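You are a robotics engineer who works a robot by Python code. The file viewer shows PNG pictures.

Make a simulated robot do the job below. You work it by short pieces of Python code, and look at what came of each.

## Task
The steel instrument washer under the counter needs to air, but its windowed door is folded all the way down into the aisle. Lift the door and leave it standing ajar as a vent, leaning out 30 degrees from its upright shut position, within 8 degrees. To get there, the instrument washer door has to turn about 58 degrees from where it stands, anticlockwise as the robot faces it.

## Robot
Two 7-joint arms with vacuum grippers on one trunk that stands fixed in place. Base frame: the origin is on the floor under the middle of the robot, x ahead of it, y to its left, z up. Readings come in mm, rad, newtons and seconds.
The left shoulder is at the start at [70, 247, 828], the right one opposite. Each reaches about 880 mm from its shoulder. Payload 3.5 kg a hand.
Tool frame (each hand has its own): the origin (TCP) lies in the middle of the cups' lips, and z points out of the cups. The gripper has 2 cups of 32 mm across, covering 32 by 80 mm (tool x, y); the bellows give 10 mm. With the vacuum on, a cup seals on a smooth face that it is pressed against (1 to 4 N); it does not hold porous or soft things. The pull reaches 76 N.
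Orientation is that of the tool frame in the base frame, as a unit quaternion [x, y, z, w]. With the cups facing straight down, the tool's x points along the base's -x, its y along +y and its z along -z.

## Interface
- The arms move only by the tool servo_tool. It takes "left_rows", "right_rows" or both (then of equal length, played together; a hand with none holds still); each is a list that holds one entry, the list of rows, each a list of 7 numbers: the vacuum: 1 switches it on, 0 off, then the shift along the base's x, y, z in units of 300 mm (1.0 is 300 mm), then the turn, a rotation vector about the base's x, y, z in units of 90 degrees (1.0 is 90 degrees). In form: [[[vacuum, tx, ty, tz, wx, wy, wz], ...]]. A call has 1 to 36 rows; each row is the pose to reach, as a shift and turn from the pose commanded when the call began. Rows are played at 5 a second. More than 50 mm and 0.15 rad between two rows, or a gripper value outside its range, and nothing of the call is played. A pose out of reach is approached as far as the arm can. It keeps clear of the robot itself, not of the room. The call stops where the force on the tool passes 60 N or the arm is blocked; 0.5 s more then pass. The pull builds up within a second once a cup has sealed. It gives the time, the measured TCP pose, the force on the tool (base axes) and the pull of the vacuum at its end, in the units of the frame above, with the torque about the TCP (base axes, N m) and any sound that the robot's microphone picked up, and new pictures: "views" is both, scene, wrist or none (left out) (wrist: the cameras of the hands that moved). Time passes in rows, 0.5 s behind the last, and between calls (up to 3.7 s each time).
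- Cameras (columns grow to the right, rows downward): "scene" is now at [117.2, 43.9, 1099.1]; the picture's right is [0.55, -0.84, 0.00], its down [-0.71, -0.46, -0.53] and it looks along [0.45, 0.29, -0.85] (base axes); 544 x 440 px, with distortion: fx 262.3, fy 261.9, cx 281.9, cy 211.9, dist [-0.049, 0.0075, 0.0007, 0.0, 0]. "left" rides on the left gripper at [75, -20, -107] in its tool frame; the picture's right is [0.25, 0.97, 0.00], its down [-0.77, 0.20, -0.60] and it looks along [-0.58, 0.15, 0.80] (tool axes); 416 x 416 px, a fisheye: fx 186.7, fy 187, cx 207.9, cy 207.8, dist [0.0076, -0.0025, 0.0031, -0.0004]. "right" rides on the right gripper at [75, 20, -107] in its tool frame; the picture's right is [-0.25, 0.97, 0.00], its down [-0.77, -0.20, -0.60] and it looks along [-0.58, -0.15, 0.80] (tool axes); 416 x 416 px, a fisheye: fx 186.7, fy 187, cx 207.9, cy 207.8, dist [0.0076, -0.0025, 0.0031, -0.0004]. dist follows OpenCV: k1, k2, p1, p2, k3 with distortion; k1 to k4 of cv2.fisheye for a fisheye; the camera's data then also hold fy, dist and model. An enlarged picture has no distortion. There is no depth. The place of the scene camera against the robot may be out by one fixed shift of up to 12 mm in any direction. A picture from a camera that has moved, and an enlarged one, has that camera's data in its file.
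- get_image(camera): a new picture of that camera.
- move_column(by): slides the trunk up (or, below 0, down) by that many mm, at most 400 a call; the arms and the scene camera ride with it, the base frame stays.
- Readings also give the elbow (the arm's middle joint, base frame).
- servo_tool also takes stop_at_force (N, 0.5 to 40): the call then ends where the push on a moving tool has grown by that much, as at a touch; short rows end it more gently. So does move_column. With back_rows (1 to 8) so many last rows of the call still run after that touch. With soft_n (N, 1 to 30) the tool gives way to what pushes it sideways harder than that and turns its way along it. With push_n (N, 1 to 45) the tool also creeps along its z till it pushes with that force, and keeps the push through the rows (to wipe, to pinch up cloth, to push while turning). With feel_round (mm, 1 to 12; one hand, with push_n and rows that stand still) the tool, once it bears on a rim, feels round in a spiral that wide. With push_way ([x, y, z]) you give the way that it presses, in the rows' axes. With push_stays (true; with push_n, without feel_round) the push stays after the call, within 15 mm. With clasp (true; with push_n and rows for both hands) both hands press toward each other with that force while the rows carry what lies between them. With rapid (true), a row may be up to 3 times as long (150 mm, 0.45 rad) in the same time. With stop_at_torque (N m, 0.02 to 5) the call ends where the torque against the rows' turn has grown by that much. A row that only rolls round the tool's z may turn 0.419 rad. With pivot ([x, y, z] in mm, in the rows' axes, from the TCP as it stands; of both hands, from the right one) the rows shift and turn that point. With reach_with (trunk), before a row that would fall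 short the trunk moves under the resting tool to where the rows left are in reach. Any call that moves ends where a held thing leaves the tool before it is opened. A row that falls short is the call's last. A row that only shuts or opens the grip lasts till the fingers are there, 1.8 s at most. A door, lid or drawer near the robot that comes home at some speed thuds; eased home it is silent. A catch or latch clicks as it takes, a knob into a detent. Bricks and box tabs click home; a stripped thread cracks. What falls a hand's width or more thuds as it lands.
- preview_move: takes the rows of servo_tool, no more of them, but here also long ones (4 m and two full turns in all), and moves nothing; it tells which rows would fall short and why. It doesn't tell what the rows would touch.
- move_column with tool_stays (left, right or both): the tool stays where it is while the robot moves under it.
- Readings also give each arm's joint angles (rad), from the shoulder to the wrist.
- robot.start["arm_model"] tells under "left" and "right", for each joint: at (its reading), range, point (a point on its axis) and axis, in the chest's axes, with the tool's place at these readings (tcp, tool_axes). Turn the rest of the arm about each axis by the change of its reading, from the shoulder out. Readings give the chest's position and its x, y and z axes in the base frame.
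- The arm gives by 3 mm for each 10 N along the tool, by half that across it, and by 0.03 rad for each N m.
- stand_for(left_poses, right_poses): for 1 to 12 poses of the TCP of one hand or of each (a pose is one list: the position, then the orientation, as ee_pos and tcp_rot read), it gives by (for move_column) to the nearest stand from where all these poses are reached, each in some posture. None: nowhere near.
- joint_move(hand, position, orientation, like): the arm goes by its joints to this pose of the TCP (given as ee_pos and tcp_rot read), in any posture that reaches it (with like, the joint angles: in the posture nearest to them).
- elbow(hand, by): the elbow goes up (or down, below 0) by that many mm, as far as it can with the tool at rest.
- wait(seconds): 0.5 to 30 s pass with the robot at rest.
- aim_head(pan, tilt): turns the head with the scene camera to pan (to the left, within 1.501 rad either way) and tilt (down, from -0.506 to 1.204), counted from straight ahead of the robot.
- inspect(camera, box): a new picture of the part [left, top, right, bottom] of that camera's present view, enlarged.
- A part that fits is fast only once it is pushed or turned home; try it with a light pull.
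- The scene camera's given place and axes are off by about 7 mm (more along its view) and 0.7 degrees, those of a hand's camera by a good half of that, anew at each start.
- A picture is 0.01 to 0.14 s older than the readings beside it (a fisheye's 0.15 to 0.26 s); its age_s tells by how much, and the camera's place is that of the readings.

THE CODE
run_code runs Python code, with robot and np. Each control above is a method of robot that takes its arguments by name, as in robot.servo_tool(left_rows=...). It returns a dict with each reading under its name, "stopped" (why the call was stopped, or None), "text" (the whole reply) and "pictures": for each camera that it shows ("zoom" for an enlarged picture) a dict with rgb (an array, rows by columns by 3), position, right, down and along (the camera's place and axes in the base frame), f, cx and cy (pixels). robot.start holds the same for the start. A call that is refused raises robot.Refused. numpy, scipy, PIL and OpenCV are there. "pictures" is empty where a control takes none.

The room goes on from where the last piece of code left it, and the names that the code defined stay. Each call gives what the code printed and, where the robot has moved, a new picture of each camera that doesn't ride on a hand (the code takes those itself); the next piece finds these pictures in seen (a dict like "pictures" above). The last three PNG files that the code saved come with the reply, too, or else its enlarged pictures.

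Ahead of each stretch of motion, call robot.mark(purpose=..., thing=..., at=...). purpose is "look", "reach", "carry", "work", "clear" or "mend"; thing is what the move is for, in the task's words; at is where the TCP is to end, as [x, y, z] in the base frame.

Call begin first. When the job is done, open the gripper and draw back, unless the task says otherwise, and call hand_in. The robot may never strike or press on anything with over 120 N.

Request:
begin()

```text
The code runs in /workdir/runs/start0.
time_s: 0.0
left_ee_pos: [431.7, 465.3, 929.0]
left_tcp_rot: [0.0, 1.0, 0.0, 0.0]
left_wrist_force: [0.5, -0.1, 0.2]
left_moment: [-0.01, -0.02, 0.0]
left_pull: 0.0
left_joint angles: [2.918, 0.019, -0.744, 1.628, -0.531, -1.299, -0.218]
left_elbow: [171.6, 273.2, 1170.8]
right_ee_pos: [520.1, 23.3, 872.5]
right_tcp_rot: [-0.002, 1.0, 0.001, 0.001]
right_wrist_force: [0.2, 1.1, -0.5]
right_moment: [-0.02, -0.01, -0.02]
right_pull: 0.0
right_joint angles: [2.602, -0.192, 0.78, 1.281, 0.843, -1.236, -0.047]
right_elbow: [268.7, -157.5, 1113.8]
trunk travel left (down, up): [-324.0, 516.0]
chest position: [1.0, 0.4, 827.5]
chest axes: [[1.0, 0.0004, -0.0001], [-0.0004, 1.0, -0.0002], [0.0001, 0.0002, 1.0]]
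head pan, tilt: [0.578, 1.007]
at 0 s; pictures: scene
```

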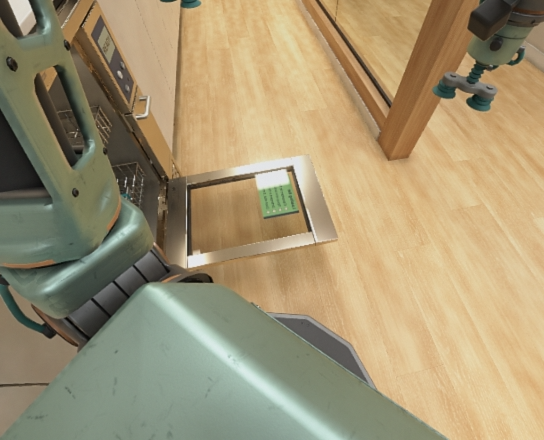

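```python
import pprint
from PIL import Image
s=robot.start
for k,v in s.items():
    if k not in('pictures',): print(k, v)
for k,v in s['pictures'].items(): print(k,{a:b for a,b in v.items() if a!='rgb'})
def save(p,n,sc=2):
    im=Image.fromarray(np.asarray(p['rgb']).astype(np.uint8)); im=im.resize((im.width*sc,im.height*sc),Image.LANCZOS); im.save(n)
S0=s['pictures']['scene']
save(S0,'s0.png')
L0=robot.get_image(camera='left')['pictures']['left']; save(L0,'l0.png')
R0=robot.get_image(camera='right')['pictures']['right']; save(R0,'r0.png')
for p in (L0,R0): print({a:b for a,b in p.items() if a!='rgb'})
```

```text
stopped None
text time_s: 0.0
left_ee_pos: [431.7, 465.3, 929.0]
left_tcp_rot: [0.0, 1.0, 0.0, 0.0]
left_wrist_force: [0.5, -0.1, 0.2]
left_moment: [-0.01, -0.02, 0.0]
left_pull: 0.0
left_joint angles: [2.918, 0.019, -0.744, 1.628, -0.531, -1.299, -0.218]
left_elbow: [171.6, 273.2, 1170.8]
right_ee_pos: [520.1, 23.3, 872.5]
right_tcp_rot: [-0.002, 1.0, 0.001, 0.001]
right_wrist_force: [0.2, 1.1, -0.5]
right_moment: [-0.02, -0.01, -0.02]
right_pull: 0.0
right_joint angles: [2.602, -0.192, 0.78, 1.281, 0.843, -1.236, -0.047]
right_elbow: [268.7, -157.5, 1113.8]
trunk travel left (down, up): [-324.0, 516.0]
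chest position: [1.0, 0.4, 827.5]
chest axes: [[1.0, 0.0004, -0.0001], [-0.0004, 1.0, -0.0002], [0.0001, 0.0002, 1.0]]
head pan, tilt: [0.578, 1.007]
time_s 0.0
left_ee_pos [431.7, 465.3, 929.0]
left_tcp_rot [0.0, 1.0, 0.0, 0.0]
left_wrist_force [0.5, -0.1, 0.2]
left_moment [-0.01, -0.02, 0.0]
left_pull 0.0
left_joint angles [2.918, 0.019, -0.744, 1.628, -0.531, -1.299, -0.218]
left_elbow [171.6, 273.2, 1170.8]
right_ee_pos [520.1, 23.3, 872.5]
right_tcp_rot [-0.002, 1.0, 0.001, 0.001]
right_wrist_force [0.2, 1.1, -0.5]
right_moment [-0.02, -0.01, -0.02]
right_pull 0.0
right_joint angles [2.602, -0.192, 0.78, 1.281, 0.843, -1.236, -0.047]
right_elbow [268.7, -157.5, 1113.8]
trunk travel left (down, up) [-324.0, 516.0]
chest position [1.0, 0.4, 827.5]
chest axes [[1.0, 0.0004, -0.0001], [-0.0004, 1.0, -0.0002], [0.0001, 0.0002, 1.0]]
head pan, tilt [0.578, 1.007]
arm_model {'left': {'at': [2.91837, 0.01937, -0.74264, 1.62787, -0.53093, -1.29922, -0.21747], 'range': [[-1.15192, 2.96706], [-0.40143, 2.56563], [-2.56563, 2.56563], [0.03491, 2.51327], [-1.46608, 1.46608], [-2.00713, 2.00713], [-3.00197, 3.00197]], 'point': [[69.9, 174.1, 0.1], [69.9, 246.6, 0.1], [93.6, 248.6, 104.6], [171.2, 274.5, 343.0], [359.0, 448.9, 313.7], [432.1, 465.0, 292.9], [432.1, 465.1, 237.9]], 'axis': [[0.0, -1.0, -0.0002], [-0.9752, 0.0, 0.2213], [-0.2213, -0.0193, -0.975], [-0.6627, 0.7365, 0.1358], [0.2617, 0.0578, 0.9634], [0.2162, -0.9763, -0.0001], [-0.0001, -0.0002, 1.0]], 'slides': [False, False, False, False, False, False, False], 'tcp': [432.1, 465.1, 102.9], 'tool_axes': [[-1.0, -0.0004, -0.0001], [-0.0004, 1.0, 0.0002], [0.0001, 0.0002, -1.0]]}, 'right': {'at': [2.60229, -0.19164, 0.78051, 1.2802, 0.84264, -1.23604, -0.04712], 'range': [[-1.15192, 2.96706], [-0.40143, 2.56563], [-2.56563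, 2.56563], [0.03491, 2.51327], [-1.46608, 1.46608], [-2.00713, 2.00713], [-3.00197, 3.00197]], 'point': [[69.9, -174.3, 0.1], [69.9, -246.8, 0.0], [123.9, -226.4, 90.3], [266.8, -157.4, 286.1], [446.7, 25.6, 259.6], [520.0, 22.1, 234.1], [520.0, 22.2, 179.1]], 'axis': [[0.0, -1.0, -0.0002], [0.8581, 0.0001, -0.5134], [0.504, 0.1903, 0.8425], [-0.6733, 0.6975, 0.2453], [-0.328, 0.0156, -0.9446], [-0.0466, -0.9989, -0.0003], [0.0003, 0.0003, -1.0]], 'slides': [False, False, False, False, False, False, False], 'tcp': [520.0, 22.2, 44.1], 'tool_axes': [[-1.0, -0.0005, -0.0003], [-0.0005, 1.0, 0.0003], [0.0003, 0.0003, -1.0]]}}
scene {'position': array([ 117.2,   43.9, 1099.1]), 'right': array([ 5.461e-01, -8.377e-01,  1.000e-04]), 'down': array([-0.7085, -0.4619, -0.5335]), 'along': array([ 0.447 ,  0.2913, -0.8458]), 'f': 262.3, 'cx': 281.9, 'cy': 211.9, 'fy': 261.9, 'dist': array([-0.049 ,  0.0075,  0.0007,  0.    ,  0.    ]), 'model': 'radial', 'age_s': 0.104}
right {'position': array([445.8,  41.8, 977.7]), 'right': array([2.545e-01, 9.671e-01, 7.000e-04]), 'down': array([ 0.7708, -0.2033,  0.6037]), 'along': array([ 0.584 , -0.1531, -0.7973]), 'f': 186.7, 'cx': 207.9, 'cy': 207.8, 'fy': 187.0, 'dist': array([ 0.0076, -0.0025,  0.0031, -0.0004]), 'model': 'fisheye', 'age_s': 0.242}
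left {'position': array([ 357.3,  446. , 1039.7]), 'right': array([-2.552e-01,  9.669e-01,  5.000e-04]), 'down': array([0.7702, 0.2029, 0.6048]), 'along': array([ 0.5846,  0.1547, -0.7965]), 'f': 186.7, 'cx': 207.9, 'cy': 207.8, 'fy': 187.0, 'dist': array([ 0.0076, -0.0025,  0.0031, -0.0004]), 'model': 'fisheye', 'age_s': 0.158}
{'position': array([ 357.3,  446. , 1039.7]), 'right': array([-2.552e-01,  9.669e-01,  5.000e-04]), 'down': array([0.7702, 0.2029, 0.6048]), 'along': array([ 0.5846,  0.1547, -0.7965]), 'f': 186.7, 'cx': 207.9, 'cy': 207.8, 'fy': 187.0, 'dist': array([ 0.0076, -0.0025,  0.0031, -0.0004]), 'model': 'fisheye', 'age_s': 0.158}
{'position': array([445.8,  41.8, 977.7]), 'right': array([2.545e-01, 9.671e-01, 7.000e-04]), 'down': array([ 0.7708, -0.2033,  0.6037]), 'along': array([ 0.584 , -0.1531, -0.7973]), 'f': 186.7, 'cx': 207.9, 'cy': 207.8, 'fy': 187.0, 'dist': array([ 0.0076, -0.0025,  0.0031, -0.0004]), 'model': 'fisheye', 'age_s': 0.242}
at 0 s; pictures: s0.png, l0.png, r0.png
```

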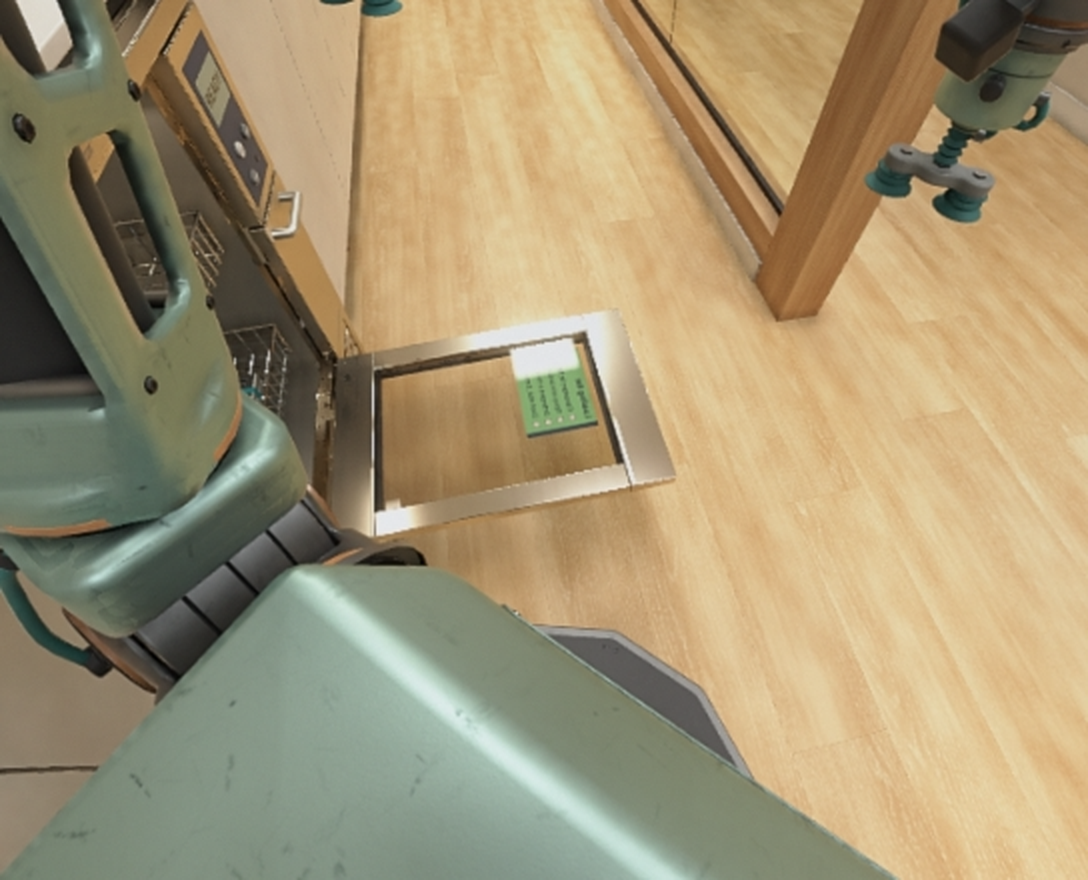

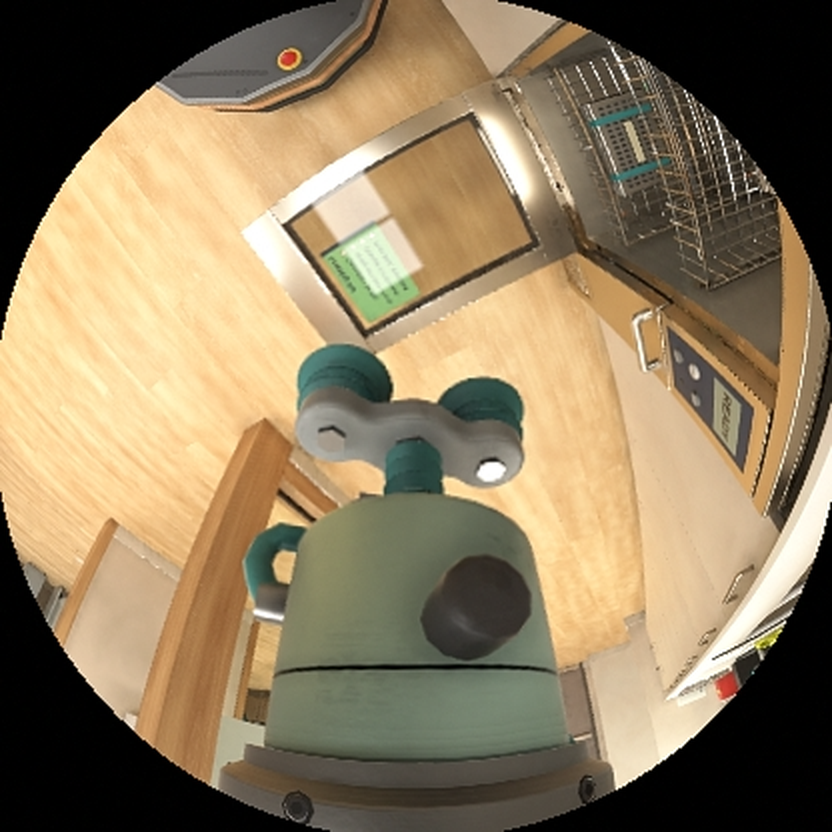

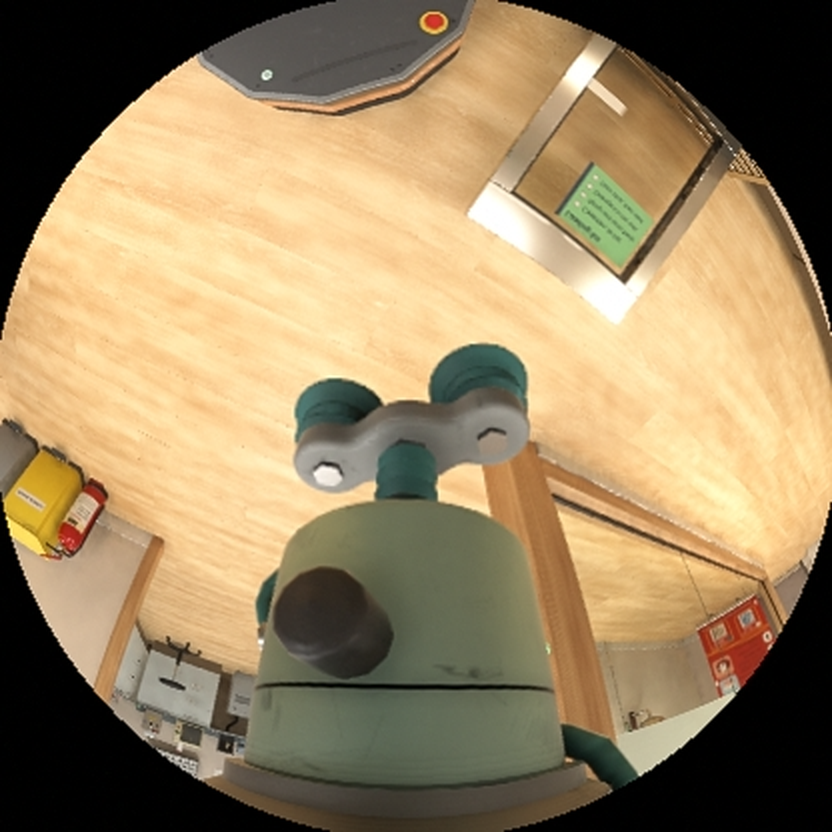

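```python
def info(p): print({a:(np.round(b,4).tolist() if isinstance(b,np.ndarray) else b) for a,b in p.items() if a!='rgb'}, p['rgb'].shape)
ZS=robot.inspect(camera='scene',box=[140,120,360,300])['pictures']['zoom']; info(ZS); save(ZS,'zs.png',1)
ZL=robot.inspect(camera='left',box=[110,10,310,210])['pictures']['zoom']; info(ZL); save(ZL,'zl.png',1)
ZR=robot.inspect(camera='right',box=[220,0,400,180])['pictures']['zoom']; info(ZR); save(ZR,'zr.png',1)
```

```text
{'position': [117.2, 43.9, 1099.1], 'right': [0.5461, -0.8377, 0.0001], 'down': [-0.7085, -0.4619, -0.5335], 'along': [0.447, 0.2913, -0.8458], 'f': 630.0, 'cx': 351.0, 'cy': 225.7, 'age_s': 0.104} (442, 544, 3)
{'position': [357.3, 446.0, 1039.7], 'right': [-0.2552, 0.9669, 0.0005], 'down': [0.7702, 0.2029, 0.6048], 'along': [0.5846, 0.1547, -0.7965], 'f': 97.0, 'cx': 207.8, 'cy': 207.8, 'age_s': 0.158} (416, 416, 3)
{'position': [445.8, 41.8, 977.7], 'right': [0.2545, 0.9671, 0.0007], 'down': [0.7708, -0.2033, 0.6037], 'along': [0.584, -0.1531, -0.7973], 'f': 200.1, 'cx': -13.3, 'cy': 429.0, 'age_s': 0.242} (416, 416, 3)
at 0 s; pictures: zs.png, zl.png, zr.png
```

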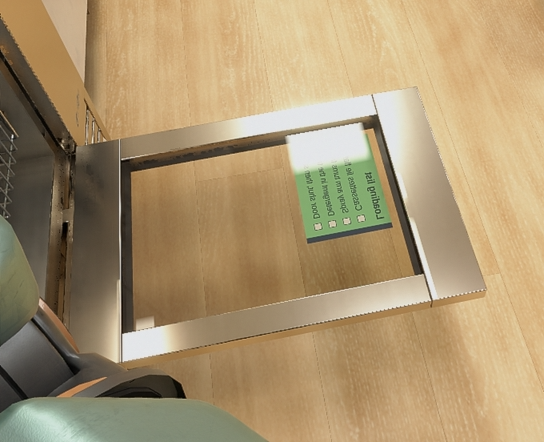

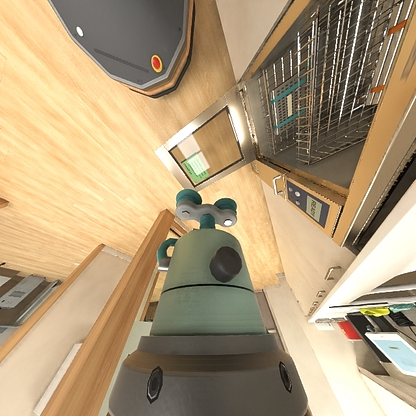

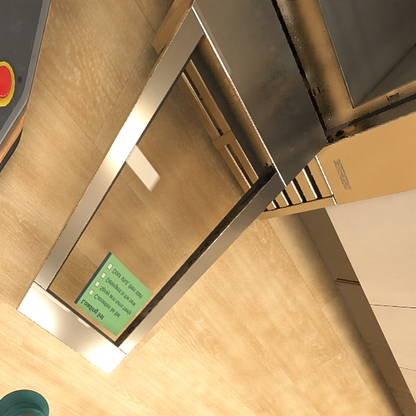

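```python
import cv2
Z1=robot.inspect(camera='scene',box=[270,145,370,255])['pictures']['zoom']; info(Z1); save(Z1,'z1.png',2)
Z2=robot.inspect(camera='scene',box=[130,160,230,280])['pictures']['zoom']; info(Z2); save(Z2,'z2.png',2)
Z3=robot.inspect(camera='left',box=[115,35,295,185])['pictures']['zoom']; info(Z3); save(Z3,'z3.png',2)
```

```text
{'position': [117.2, 43.9, 1099.1], 'right': [0.5461, -0.8377, 0.0001], 'down': [-0.7085, -0.4619, -0.5335], 'along': [0.447, 0.2913, -0.8458], 'f': 1042.6, 'cx': 119.1, 'cy': 268.9, 'age_s': 0.104} (442, 544, 3)
{'position': [117.2, 43.9, 1099.1], 'right': [0.5461, -0.8377, 0.0001], 'down': [-0.7085, -0.4619, -0.5335], 'along': [0.447, 0.2913, -0.8458], 'f': 945.9, 'cx': 644.9, 'cy': 191.0, 'age_s': 0.104} (442, 544, 3)
{'position': [357.3, 446.0, 1039.7], 'right': [-0.2552, 0.9669, 0.0005], 'down': [0.7702, 0.2029, 0.6048], 'along': [0.5846, 0.1547, -0.7965], 'f': 267.9, 'cx': 216.3, 'cy': 425.3, 'age_s': 0.158} (416, 416, 3)
at 0 s; pictures: z1.png, z2.png, z3.png
```

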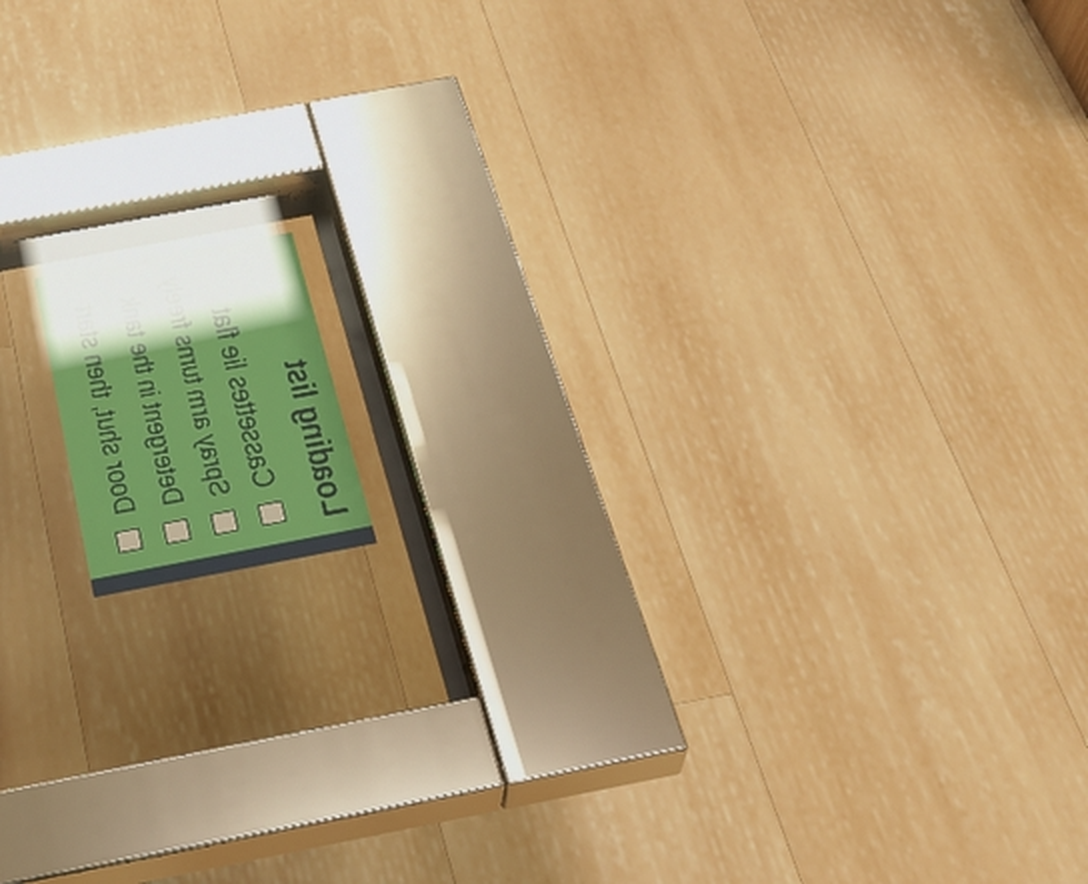

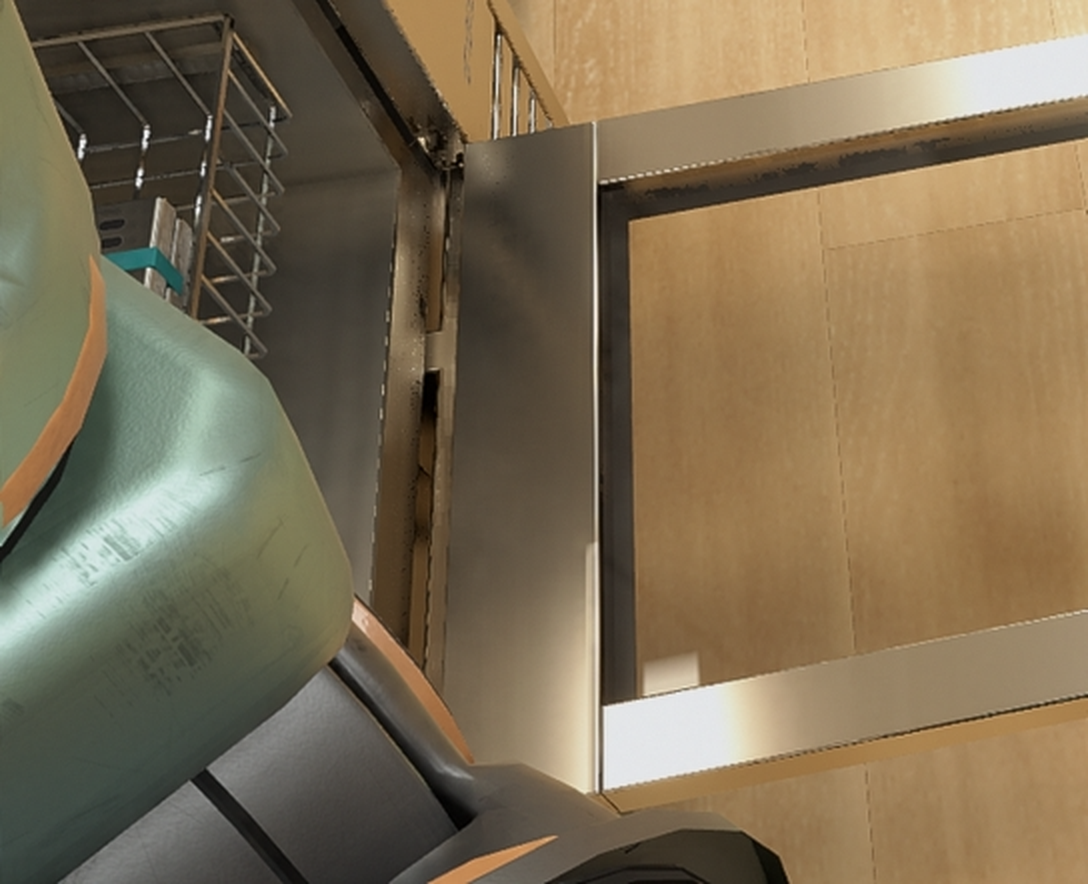

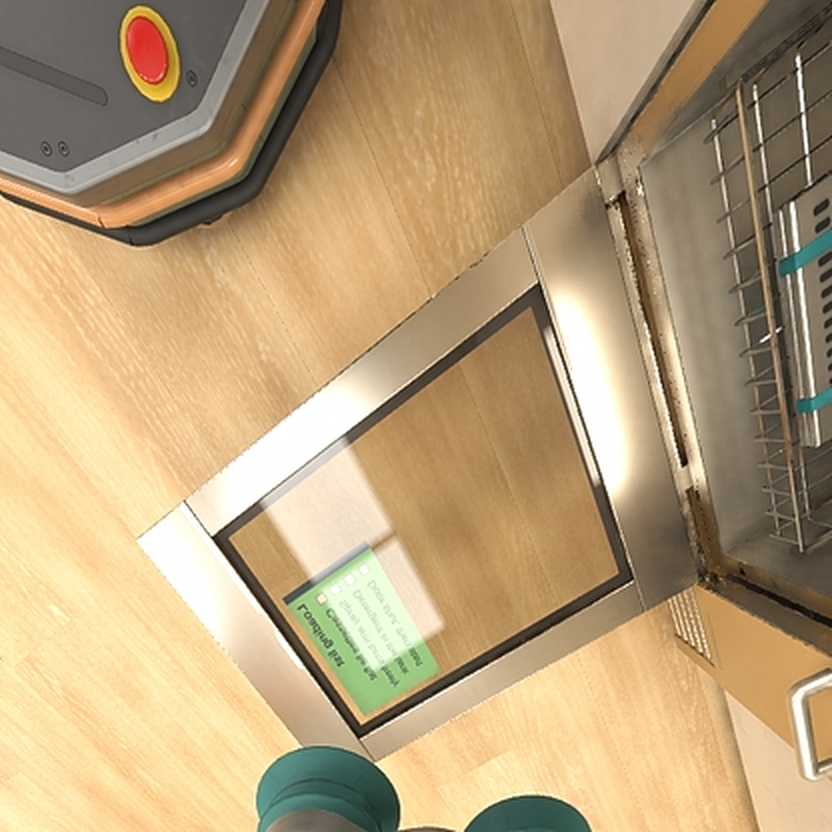

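```python
Z4=robot.inspect(camera='right',box=[228,80,328,170])['pictures']['zoom']; info(Z4); save(Z4,'z4.png',2)
Z5=robot.inspect(camera='right',box=[290,20,375,100])['pictures']['zoom']; info(Z5); save(Z5,'z5.png',2)
save(ZR,'zr.png',2)
```

```text
{'position': [445.8, 41.8, 977.7], 'right': [0.2545, 0.9671, 0.0007], 'down': [0.7708, -0.2033, 0.6037], 'along': [0.584, -0.1531, -0.7973], 'f': 510.9, 'cx': -56.0, 'cy': 511.0, 'age_s': 0.242} (416, 416, 3)
{'position': [445.8, 41.8, 977.7], 'right': [0.2545, 0.9671, 0.0007], 'down': [0.7708, -0.2033, 0.6037], 'along': [0.584, -0.1531, -0.7973], 'f': 258.3, 'cx': -138.2, 'cy': 553.8, 'age_s': 0.242} (416, 416, 3)
at 0 s; pictures: z4.png, z5.png, zr.png
```

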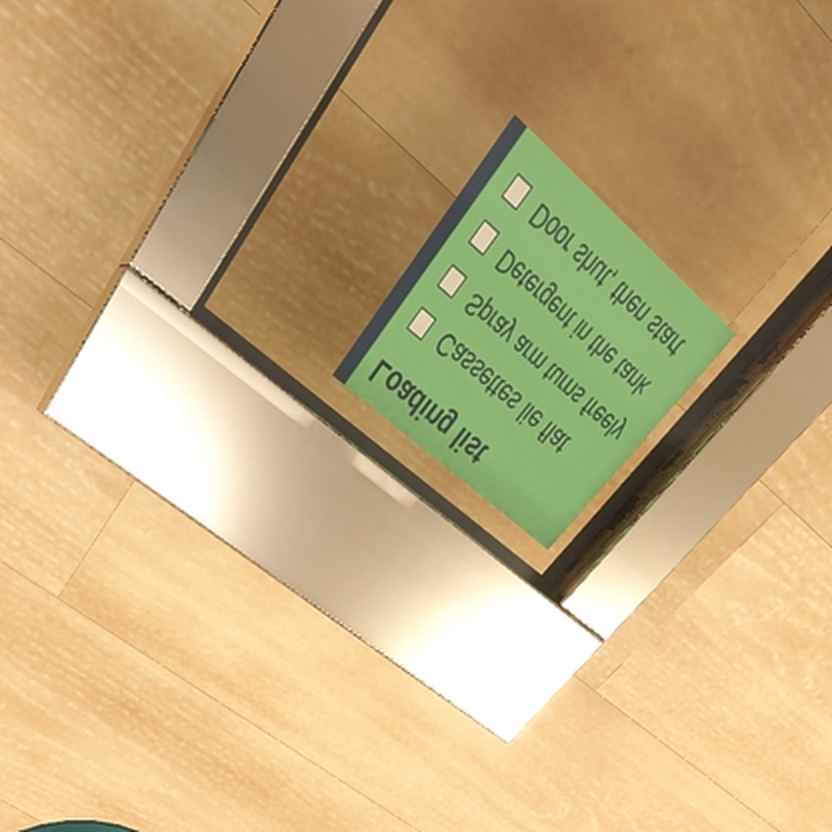

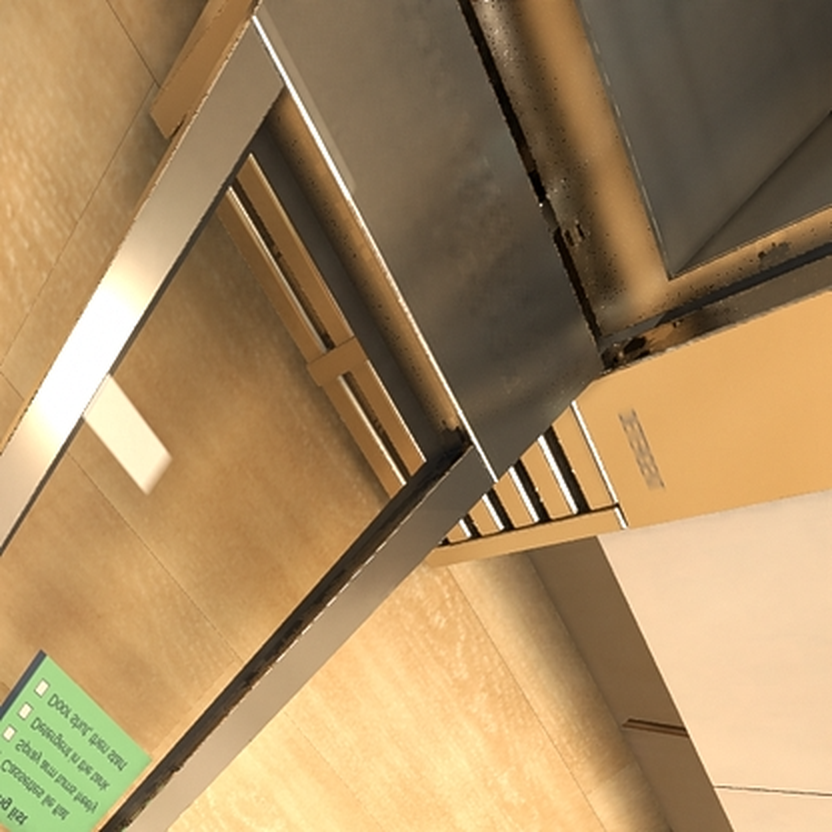

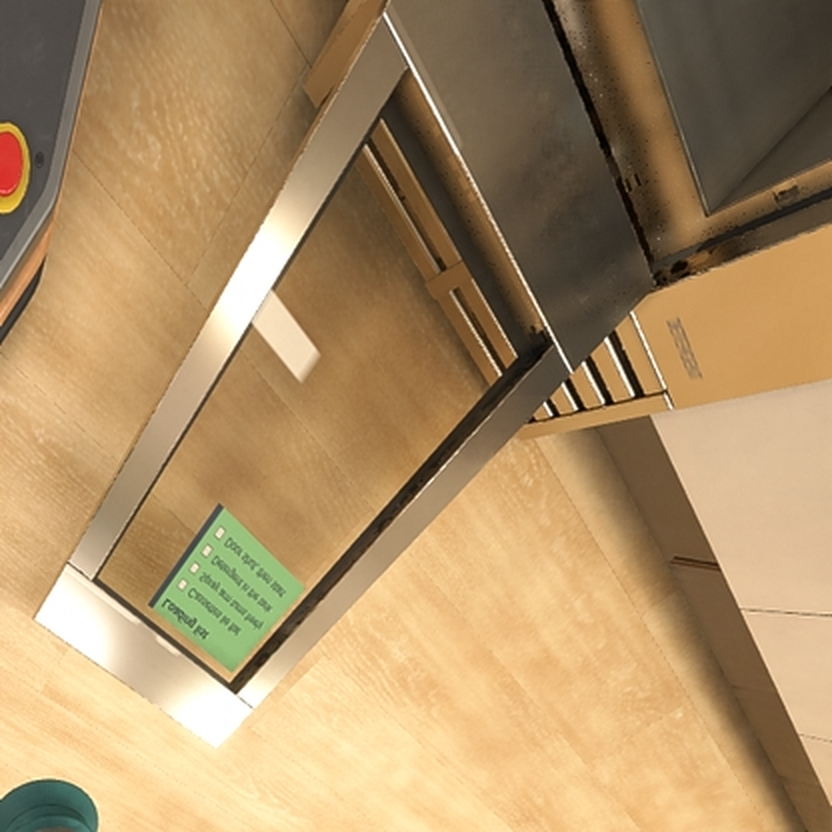

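```python
def ray(p,u,v,sc=1):
    u=(u+0.5)/sc-0.5; v=(v+0.5)/sc-0.5
    fy=p.get('fy',p['f'])
    K=np.array([[p['f'],0,p['cx']],[0,fy,p['cy']],[0,0,1.]])
    pt=np.array([[[u,v]]],float)
    if p.get('model')=='fisheye': x,y=cv2.fisheye.undistortPoints(pt,K,np.array(p['dist'],float))[0,0]
    elif p.get('model')=='radial': x,y=cv2.undistortPoints(pt,K,np.array(p['dist'],float))[0,0]
    else: x,y=(u-p['cx'])/p['f'],(v-p['cy'])/fy
    d=x*np.array(p['right'])+y*np.array(p['down'])+np.array(p['along'])
    return np.array(p['position'],float),d/np.linalg.norm(d)
def tri(rs):
    A=np.zeros((3,3));b=np.zeros(3)
    for o,d in rs:
        M=np.eye(3)-np.outer(d,d);A+=M;b+=M@o
    X=np.linalg.solve(A,b)
    return X,[round(float(np.linalg.norm(np.cross(X-o,d))),1) for o,d in rs]
def proj(p,X):
    X=np.atleast_2d(X)-np.array(p['position'])
    C=np.stack([X@np.array(p['right']),X@np.array(p['down']),X@np.array(p['along'])],1)
    fy=p.get('fy',p['f'])
    K=np.array([[p['f'],0,p['cx']],[0,fy,p['cy']],[0,0,1.]])
    z=np.zeros(3)
    if p.get('model')=='fisheye': return cv2.fisheye.projectPoints(C[None],z,z,K,np.array(p['dist'],float))[0].reshape(-1,2)
    return cv2.projectPoints(C,z,z,K,np.array(p['dist'],float) if p.get('model')=='radial' else None)[0].reshape(-1,2)
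obs={
'tipNear':[(Z1,686,746),(Z3,137,540),(Z4,47,413)],
'tipFar':[(Z1,455,76),(Z4,508,742)],
'railNear':[(Z1,505,783),(Z3,185,501),(Z4,131,265)],
'railFar':[(Z1,307,103),(Z4,604,641)],
'winTN':[(Z1,477,697),(Z3,213,537),(Z4,192,311)],
'winTF':[(Z1,324,168),(Z3,360,739),(Z4,561,603)],
'botNear':[(Z2,601,792),(Z3,524,227),(Z5,254,17)],
'botFar':[(Z2,595,122),(Z3,644,612),(Z5,497,482)],
'winBN':[(Z2,603,706),(Z3,540,283),(Z5,286,86)],
'winBF':[(Z2,598,183),(Z3,635,580),(Z5,473,445)],
'hingeFar':[(Z2,464,144),(Z3,698,585),(Z5,603,371)],
'noteBN':[(Z1,94,597),(Z3,367,541),(Z4,515,115)],
'noteTN':[(Z1,376,543),(Z3,283,598),(Z4,333,376)],
}
P={}
for k,o in obs.items():
    X,e=tri([ray(p,u,v,2) for p,u,v in o]);P[k]=X;print(k,X.round(1),e)
    if len(o)==3: print('     hands only',tri([ray(p,u,v,2) for p,u,v in o[1:]])[0].round(1))
```

```text
tipNear [547.4 111.2 289.7] [15.2, 11.5, 4.3]
     hands only [544.5 113.6 272.4]
tipFar [777.7 350.3 371.5] [0.5, 0.5]
railNear [490.9 167.8 287.5] [14.9, 11.5, 4.6]
     hands only [486.8 171.  269.2]
railFar [732.6 405.1 360.7] [1.0, 1.0]
winTN [521.1 199.  284.7] [15.6, 11.8, 5.3]
     hands only [517.5 203.  265.6]
winTF [742.5 419.3 284.3] [19.6, 13.9, 7.3]
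     hands only [743.1 429.5 263.1]
botNear [184.9 477.2 274.3] [15.2, 13.8, 6.8]
     hands only [169.3 489.6 246.3]
botFar [465.4 749.7 283.3] [16.0, 14.1, 8.0]
     hands only [460.8 775.1 250.4]
winBN [215.9 505.8 274.8] [15.2, 13.8, 6.5]
     hands only [201.7 519.1 247.2]
winBF [435.1 720.4 280.4] [17.0, 15.4, 8.2]
     hands only [428.7 746.5 244.4]
hingeFar [417.1 802.9 278.8] [14.9, 13.2, 9.1]
     hands only [410.7 831.7 243.7]
noteBN [481.9 379.6 257.9] [16.7, 13.3, 6.6]
     hands only [476.9 388.3 233.3]
noteTN [576.8 283.5 261.8] [16.7, 13.1, 5.2]
     hands only [574.3 289.5 240. ]
at 0 s; pictures: none, as the robot has not moved
```

```python
Z6=robot.inspect(camera='scene',box=[0,0,200,170])['pictures']['zoom']; info(Z6); save(Z6,'z6.png',2)
Z7=robot.inspect(camera='left',box=[305,130,400,280])['pictures']['zoom']; info(Z7); save(Z7,'z7.png',2)
im=Image.fromarray(L0['rgb']).crop((230,0,416,380)).resize((186*4,380*4),Image.LANCZOS); im.save('lc.png')
```

```text
{'position': [117.2, 43.9, 1099.1], 'right': [0.5461, -0.8377, 0.0001], 'down': [-0.7085, -0.4619, -0.5335], 'along': [0.447, 0.2913, -0.8458], 'f': 621.0, 'cx': 719.3, 'cy': 541.6, 'age_s': 0.104} (442, 544, 3)
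{'position': [357.3, 446.0, 1039.7], 'right': [-0.2552, 0.9669, 0.0005], 'down': [0.7702, 0.2029, 0.6048], 'along': [0.5846, 0.1547, -0.7965], 'f': 296.1, 'cx': -145.6, 'cy': 217.2, 'age_s': 0.158} (416, 416, 3)
at 0 s; pictures: z6.png, z7.png, lc.png
```

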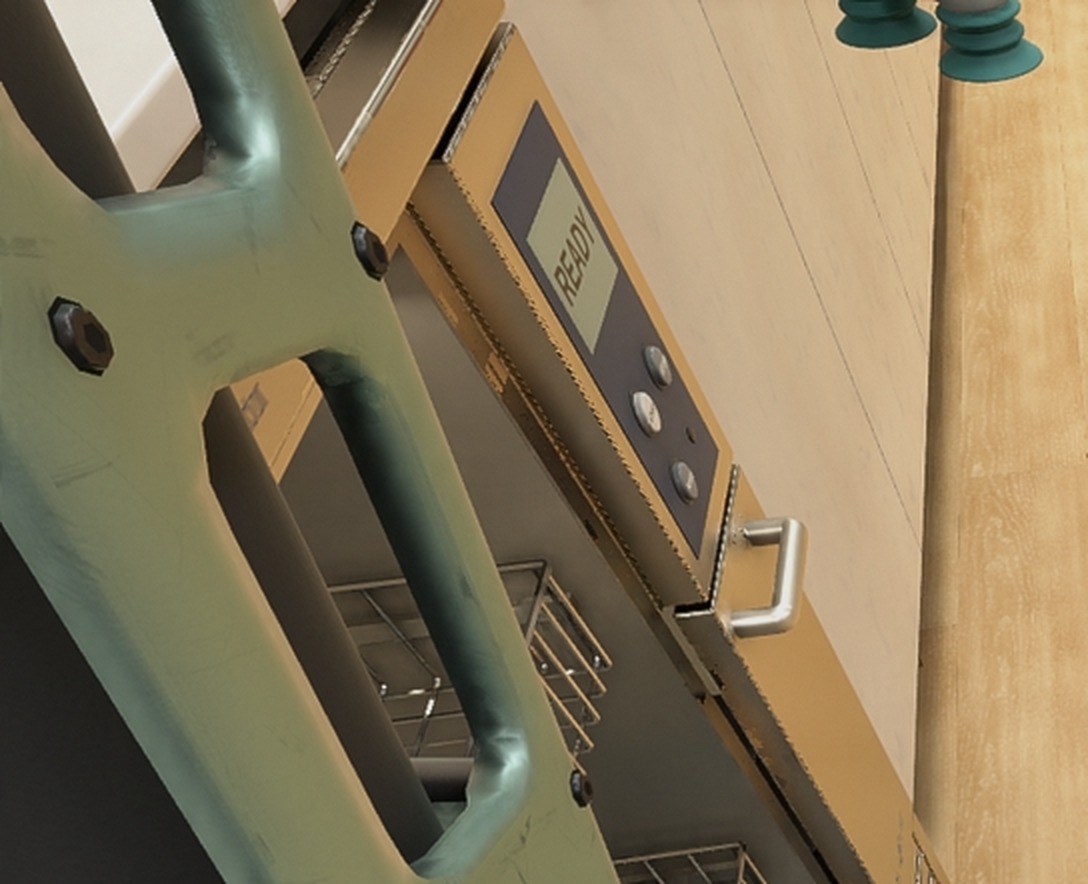

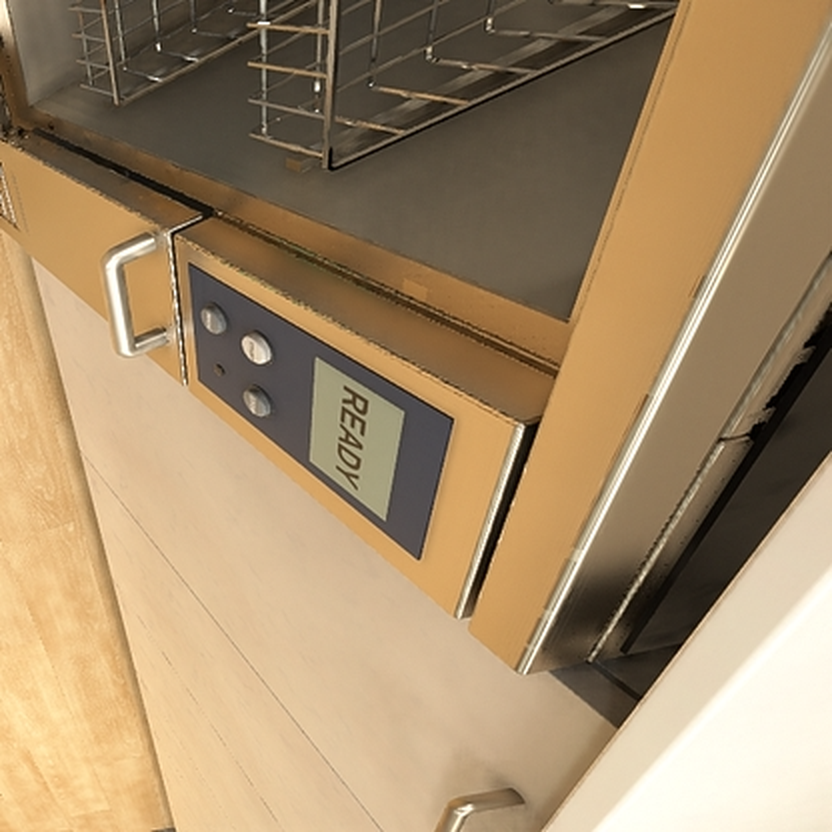

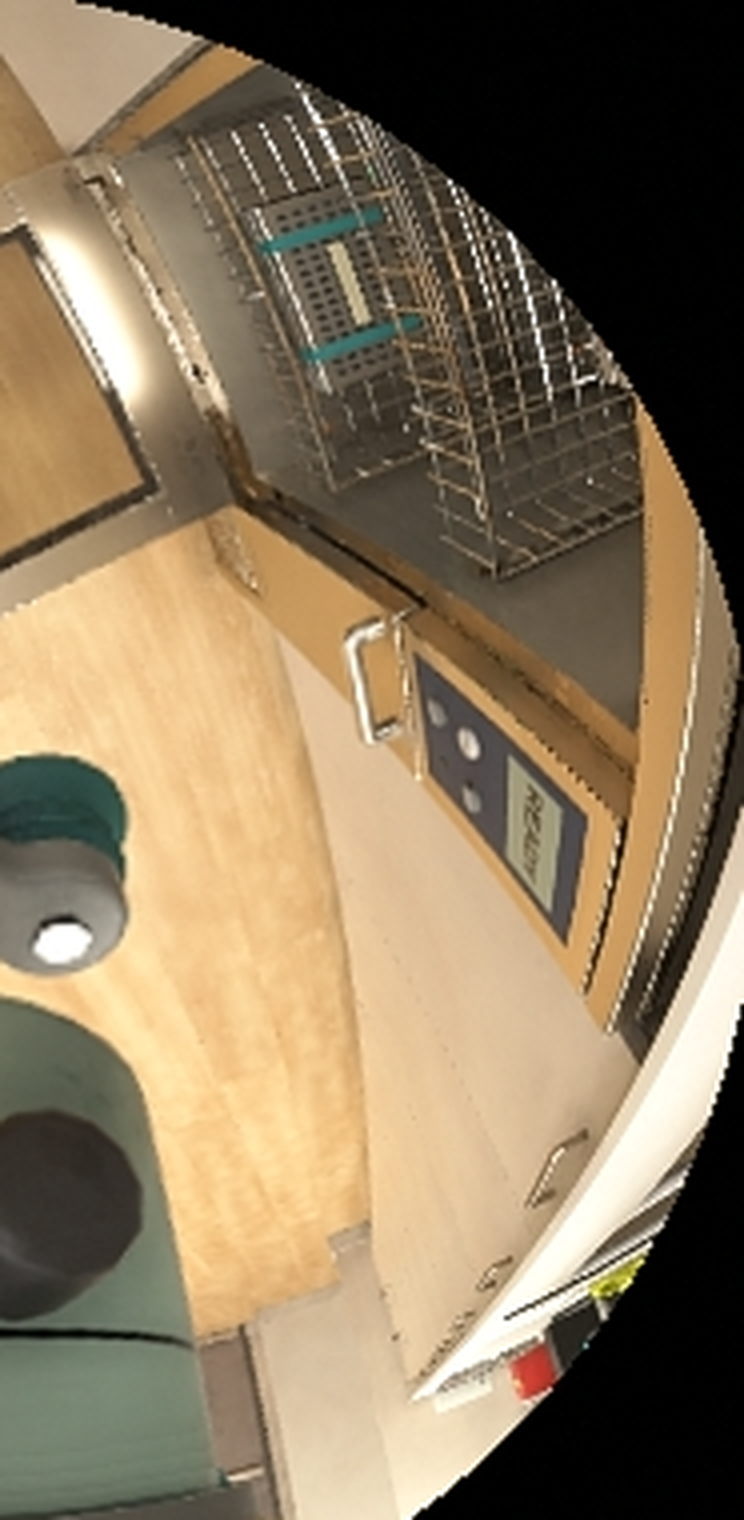

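```python
Z8=robot.inspect(camera='scene',box=[365,55,510,175])['pictures']['zoom']; info(Z8); save(Z8,'z8.png',2)
Z9=robot.inspect(camera='left',box=[100,190,170,260])['pictures']['zoom']; info(Z9); save(Z9,'z9.png',2)
Z10=robot.inspect(camera='right',box=[235,200,305,270])['pictures']['zoom']; info(Z10); save(Z10,'z10.png',2)
```

```text
{'position': [117.2, 43.9, 1099.1], 'right': [0.5461, -0.8377, 0.0001], 'down': [-0.7085, -0.4619, -0.5335], 'along': [0.447, 0.2913, -0.8458], 'f': 901.8, 'cx': -284.5, 'cy': 569.3, 'age_s': 0.104} (442, 544, 3)
{'position': [357.3, 446.0, 1039.7], 'right': [-0.2552, 0.9669, 0.0005], 'down': [0.7702, 0.2029, 0.6048], 'along': [0.5846, 0.1547, -0.7965], 'f': 897.1, 'cx': 601.0, 'cy': 110.7, 'age_s': 0.158} (416, 416, 3)
{'position': [445.8, 41.8, 977.7], 'right': [0.2545, 0.9671, 0.0007], 'down': [0.7708, -0.2033, 0.6037], 'along': [0.584, -0.1531, -0.7973], 'f': 925.1, 'cx': -135.3, 'cy': 52.5, 'age_s': 0.242} (416, 416, 3)
at 0 s; pictures: z8.png, z9.png, z10.png
```

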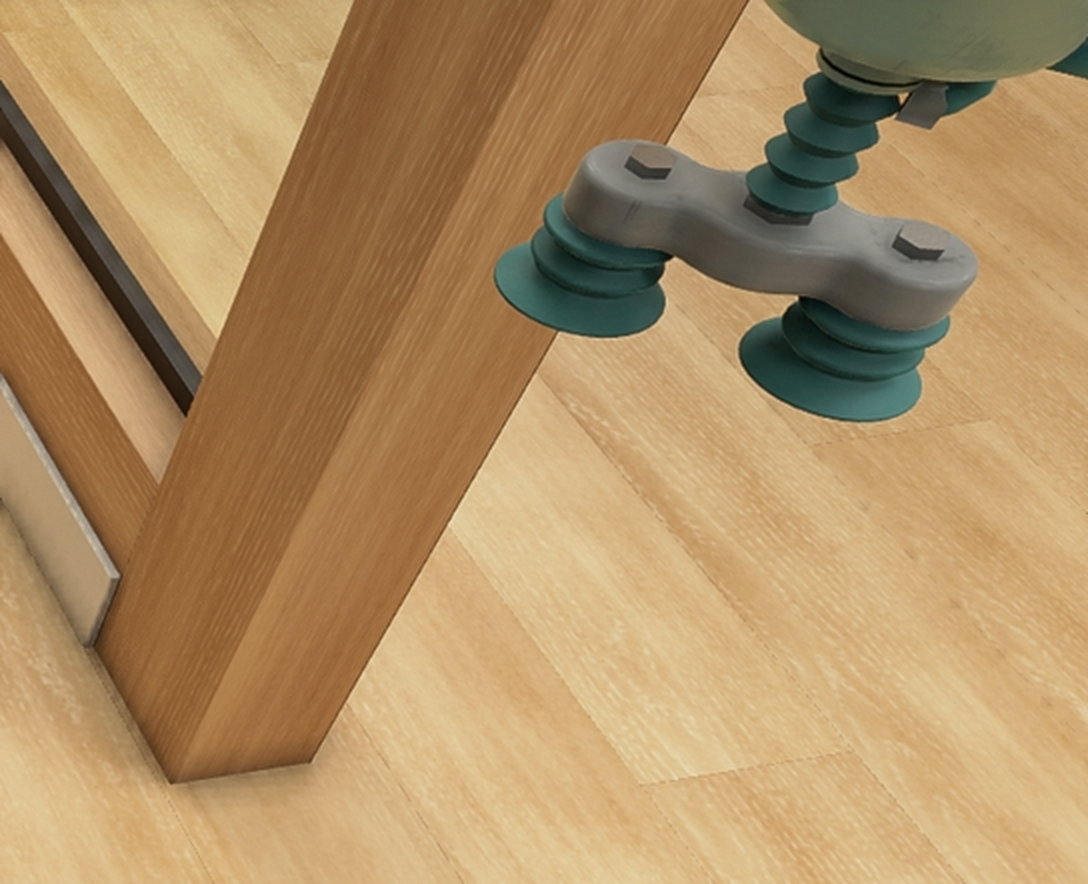

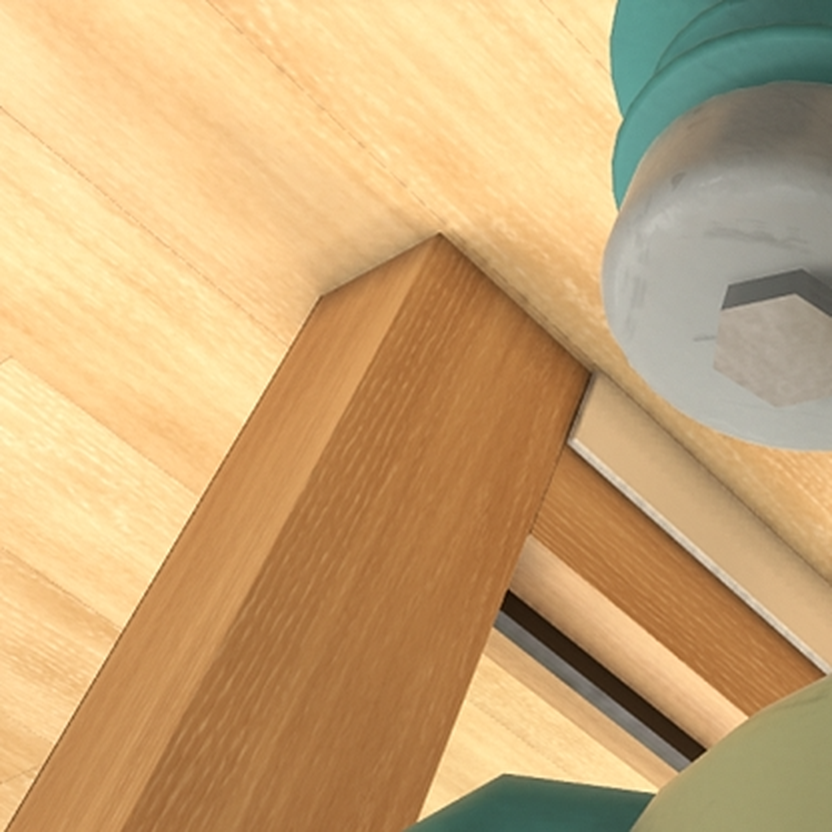

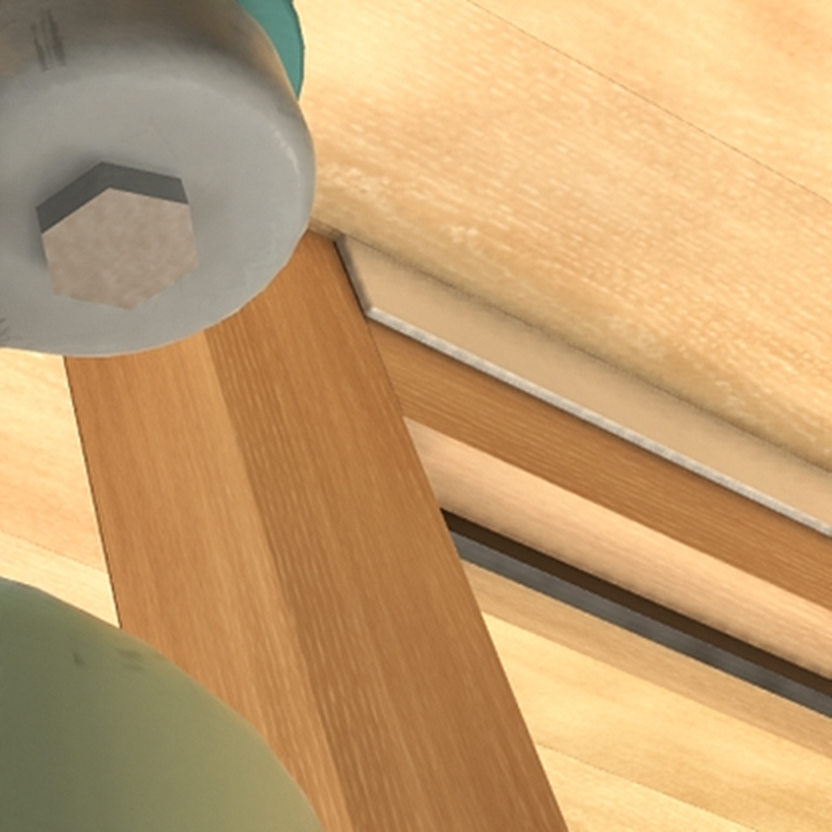

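```python
from scipy.optimize import least_squares
from scipy.spatial.transform import Rotation as Rot
for p in (S0,ZS,Z1,Z2,Z6,Z8): p['cam']=0
for p in (L0,ZL,Z3,Z7,Z9): p['cam']=1
for p in (R0,ZR,Z4,Z5,Z10): p['cam']=2
obs.update({
'post1':[(Z8,171,783),(Z9,441,233)],
'post2':[(Z8,311,762),(Z9,320,297)],
'skirt':[(Z8,119,576),(Z9,568,443),(Z10,366,316)],
'plank':[(Z8,644,785),(Z9,10,357)],
'panTL':[(Z6,491,203),(Z7,453,419)],
'panTR':[(Z6,536,99),(Z7,421,562)],
'panBL':[(Z6,698,560),(Z7,187,262)],
'panBR':[(Z6,719,449),(Z7,198,381)],
'lcdTL':[(Z6,525,243),(Z7,406,411)],
'lcdTR':[(Z6,560,157),(Z7,385,521)],
'lcdBL':[(Z6,593,354),(Z7,316,357)],
'boxTL':[(Z6,446,163),(Z7,520,424)],
'boxTR':[(Z6,511,25),(Z7,458,617)],
'openTop':[(Z6,400,243),(Z7,568,322)],
'cupR1':[(Z8,580,288)],'cupR2':[(Z8,830,368)],
})
known={'cupR1':np.array([520.0,47.3,872.5]),'cupR2':np.array([520.2,-0.7,872.5])}
floor=['post1','post2','plank']
def corr(p,c):
    q=dict(p); M=np.stack([p['right'],p['down'],p['along']],1)
    q['position']=np.array(p['position'])+M@c[:3]
    M=M@Rot.from_rotvec(c[3:]).as_matrix()
    q['right'],q['down'],q['along']=M.T
    return q
def BA(obs,known,floor):
    names=[k for k in obs if k not in known]
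    X0=np.array([tri([ray(p,u,v,2) for p,u,v in obs[k]])[0] for k in names])
    loc={k:[(p,np.stack([p['right'],p['down'],p['along']],1),ray(p,u,v,2)[1]) for p,u,v in obs[k]] for k in obs}
    sig=np.array([[8]*3+[.012]*3,[4]*3+[.007]*3,[4]*3+[.007]*3])
    def res(x):
        C=x[:18].reshape(3,6)*sig; X=dict(zip(names,x[18:].reshape(-1,3))); X.update(known)
        Rs=[Rot.from_rotvec(c[3:]).as_matrix() for c in C]
        r=list(x[:18])
        for k in obs:
            for p,M,d in loc[k]:
                i=p['cam']; o=p['position']+M@C[i,:3]; dd=M@Rs[i]@M.T@d
                v=X[k]-o; r+=list(np.cross(v/np.linalg.norm(v),dd)/(0.004 if k in known else 0.0012))
        for k in floor: r.append(X[k][2]/1.)
        r+=list((X['panTL']-X['panBL'])[:2]/1.5)+list((X['panTR']-X['panBR'])[:2]/1.5)
        for a,b in (('tipNear','tipFar'),('railNear','railFar'),('botNear','botFar')): r.append((X[a][2]-X[b][2])/1.5)
        return np.array(r)
    sol=least_squares(res,np.r_[np.zeros(18),X0.ravel()],x_scale='jac')
    return sol.x[:18].reshape(3,6)*sig,dict(zip(names,sol.x[18:].reshape(-1,3))),sol
C,P,sol=BA(obs,known,floor)
print(sol.cost,len(sol.fun)); print(C.round(4))
for k,v in P.items(): print(k,v.round(1))
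```

```text
10.536433060557222 232
[[-1.37789e+01  4.95170e+00 -3.01850e+00 -1.24000e-02 -1.09000e-02
  -4.60000e-03]
 [-1.49300e-01 -1.61290e+00  3.04950e+00 -2.80000e-03  4.00000e-03
   3.00000e-04]
 [ 9.02900e-01 -7.52600e-01  1.36130e+00  4.00000e-04  5.00000e-04
   3.10000e-03]]
tipNear [546.8 116.3 265.8]
tipFar [836.4 404.9 265.8]
railNear [488.6 174.  263.3]
railFar [778.5 462.8 263.1]
winTN [519.4 206.2 260.7]
winTF [746.2 433.  259.1]
botNear [172.1 491.6 247.5]
botFar [462.5 779.4 247.9]
winBN [203.9 521.5 247. ]
winBF [430.5 748.1 245.9]
hingeFar [412.2 835.7 242.1]
noteBN [478.8 391.7 231.1]
noteTN [576.5 293.  236.2]
post1 [1273.1  119.5    0. ]
post2 [1358.1   32.8    0. ]
skirt [1386.   235.9   75.3]
plank [1481.1 -199.3   -0. ]
panTL [428.9 848.6 798.8]
panTR [516.4 935.6 799.1]
panBL [428.3 848.5 593.1]
panBR [516.4 935.5 594.3]
lcdTL [439.4 862.6 772.6]
lcdTR [507.4 923.7 776.3]
lcdBL [439.1 858.  716.5]
boxTL [416.7 842.2 821.6]
boxTR [533.  954.7 823.6]
openTop [374.9 837.6 803.3]
at 0 s; pictures: none, as the robot has not moved
```

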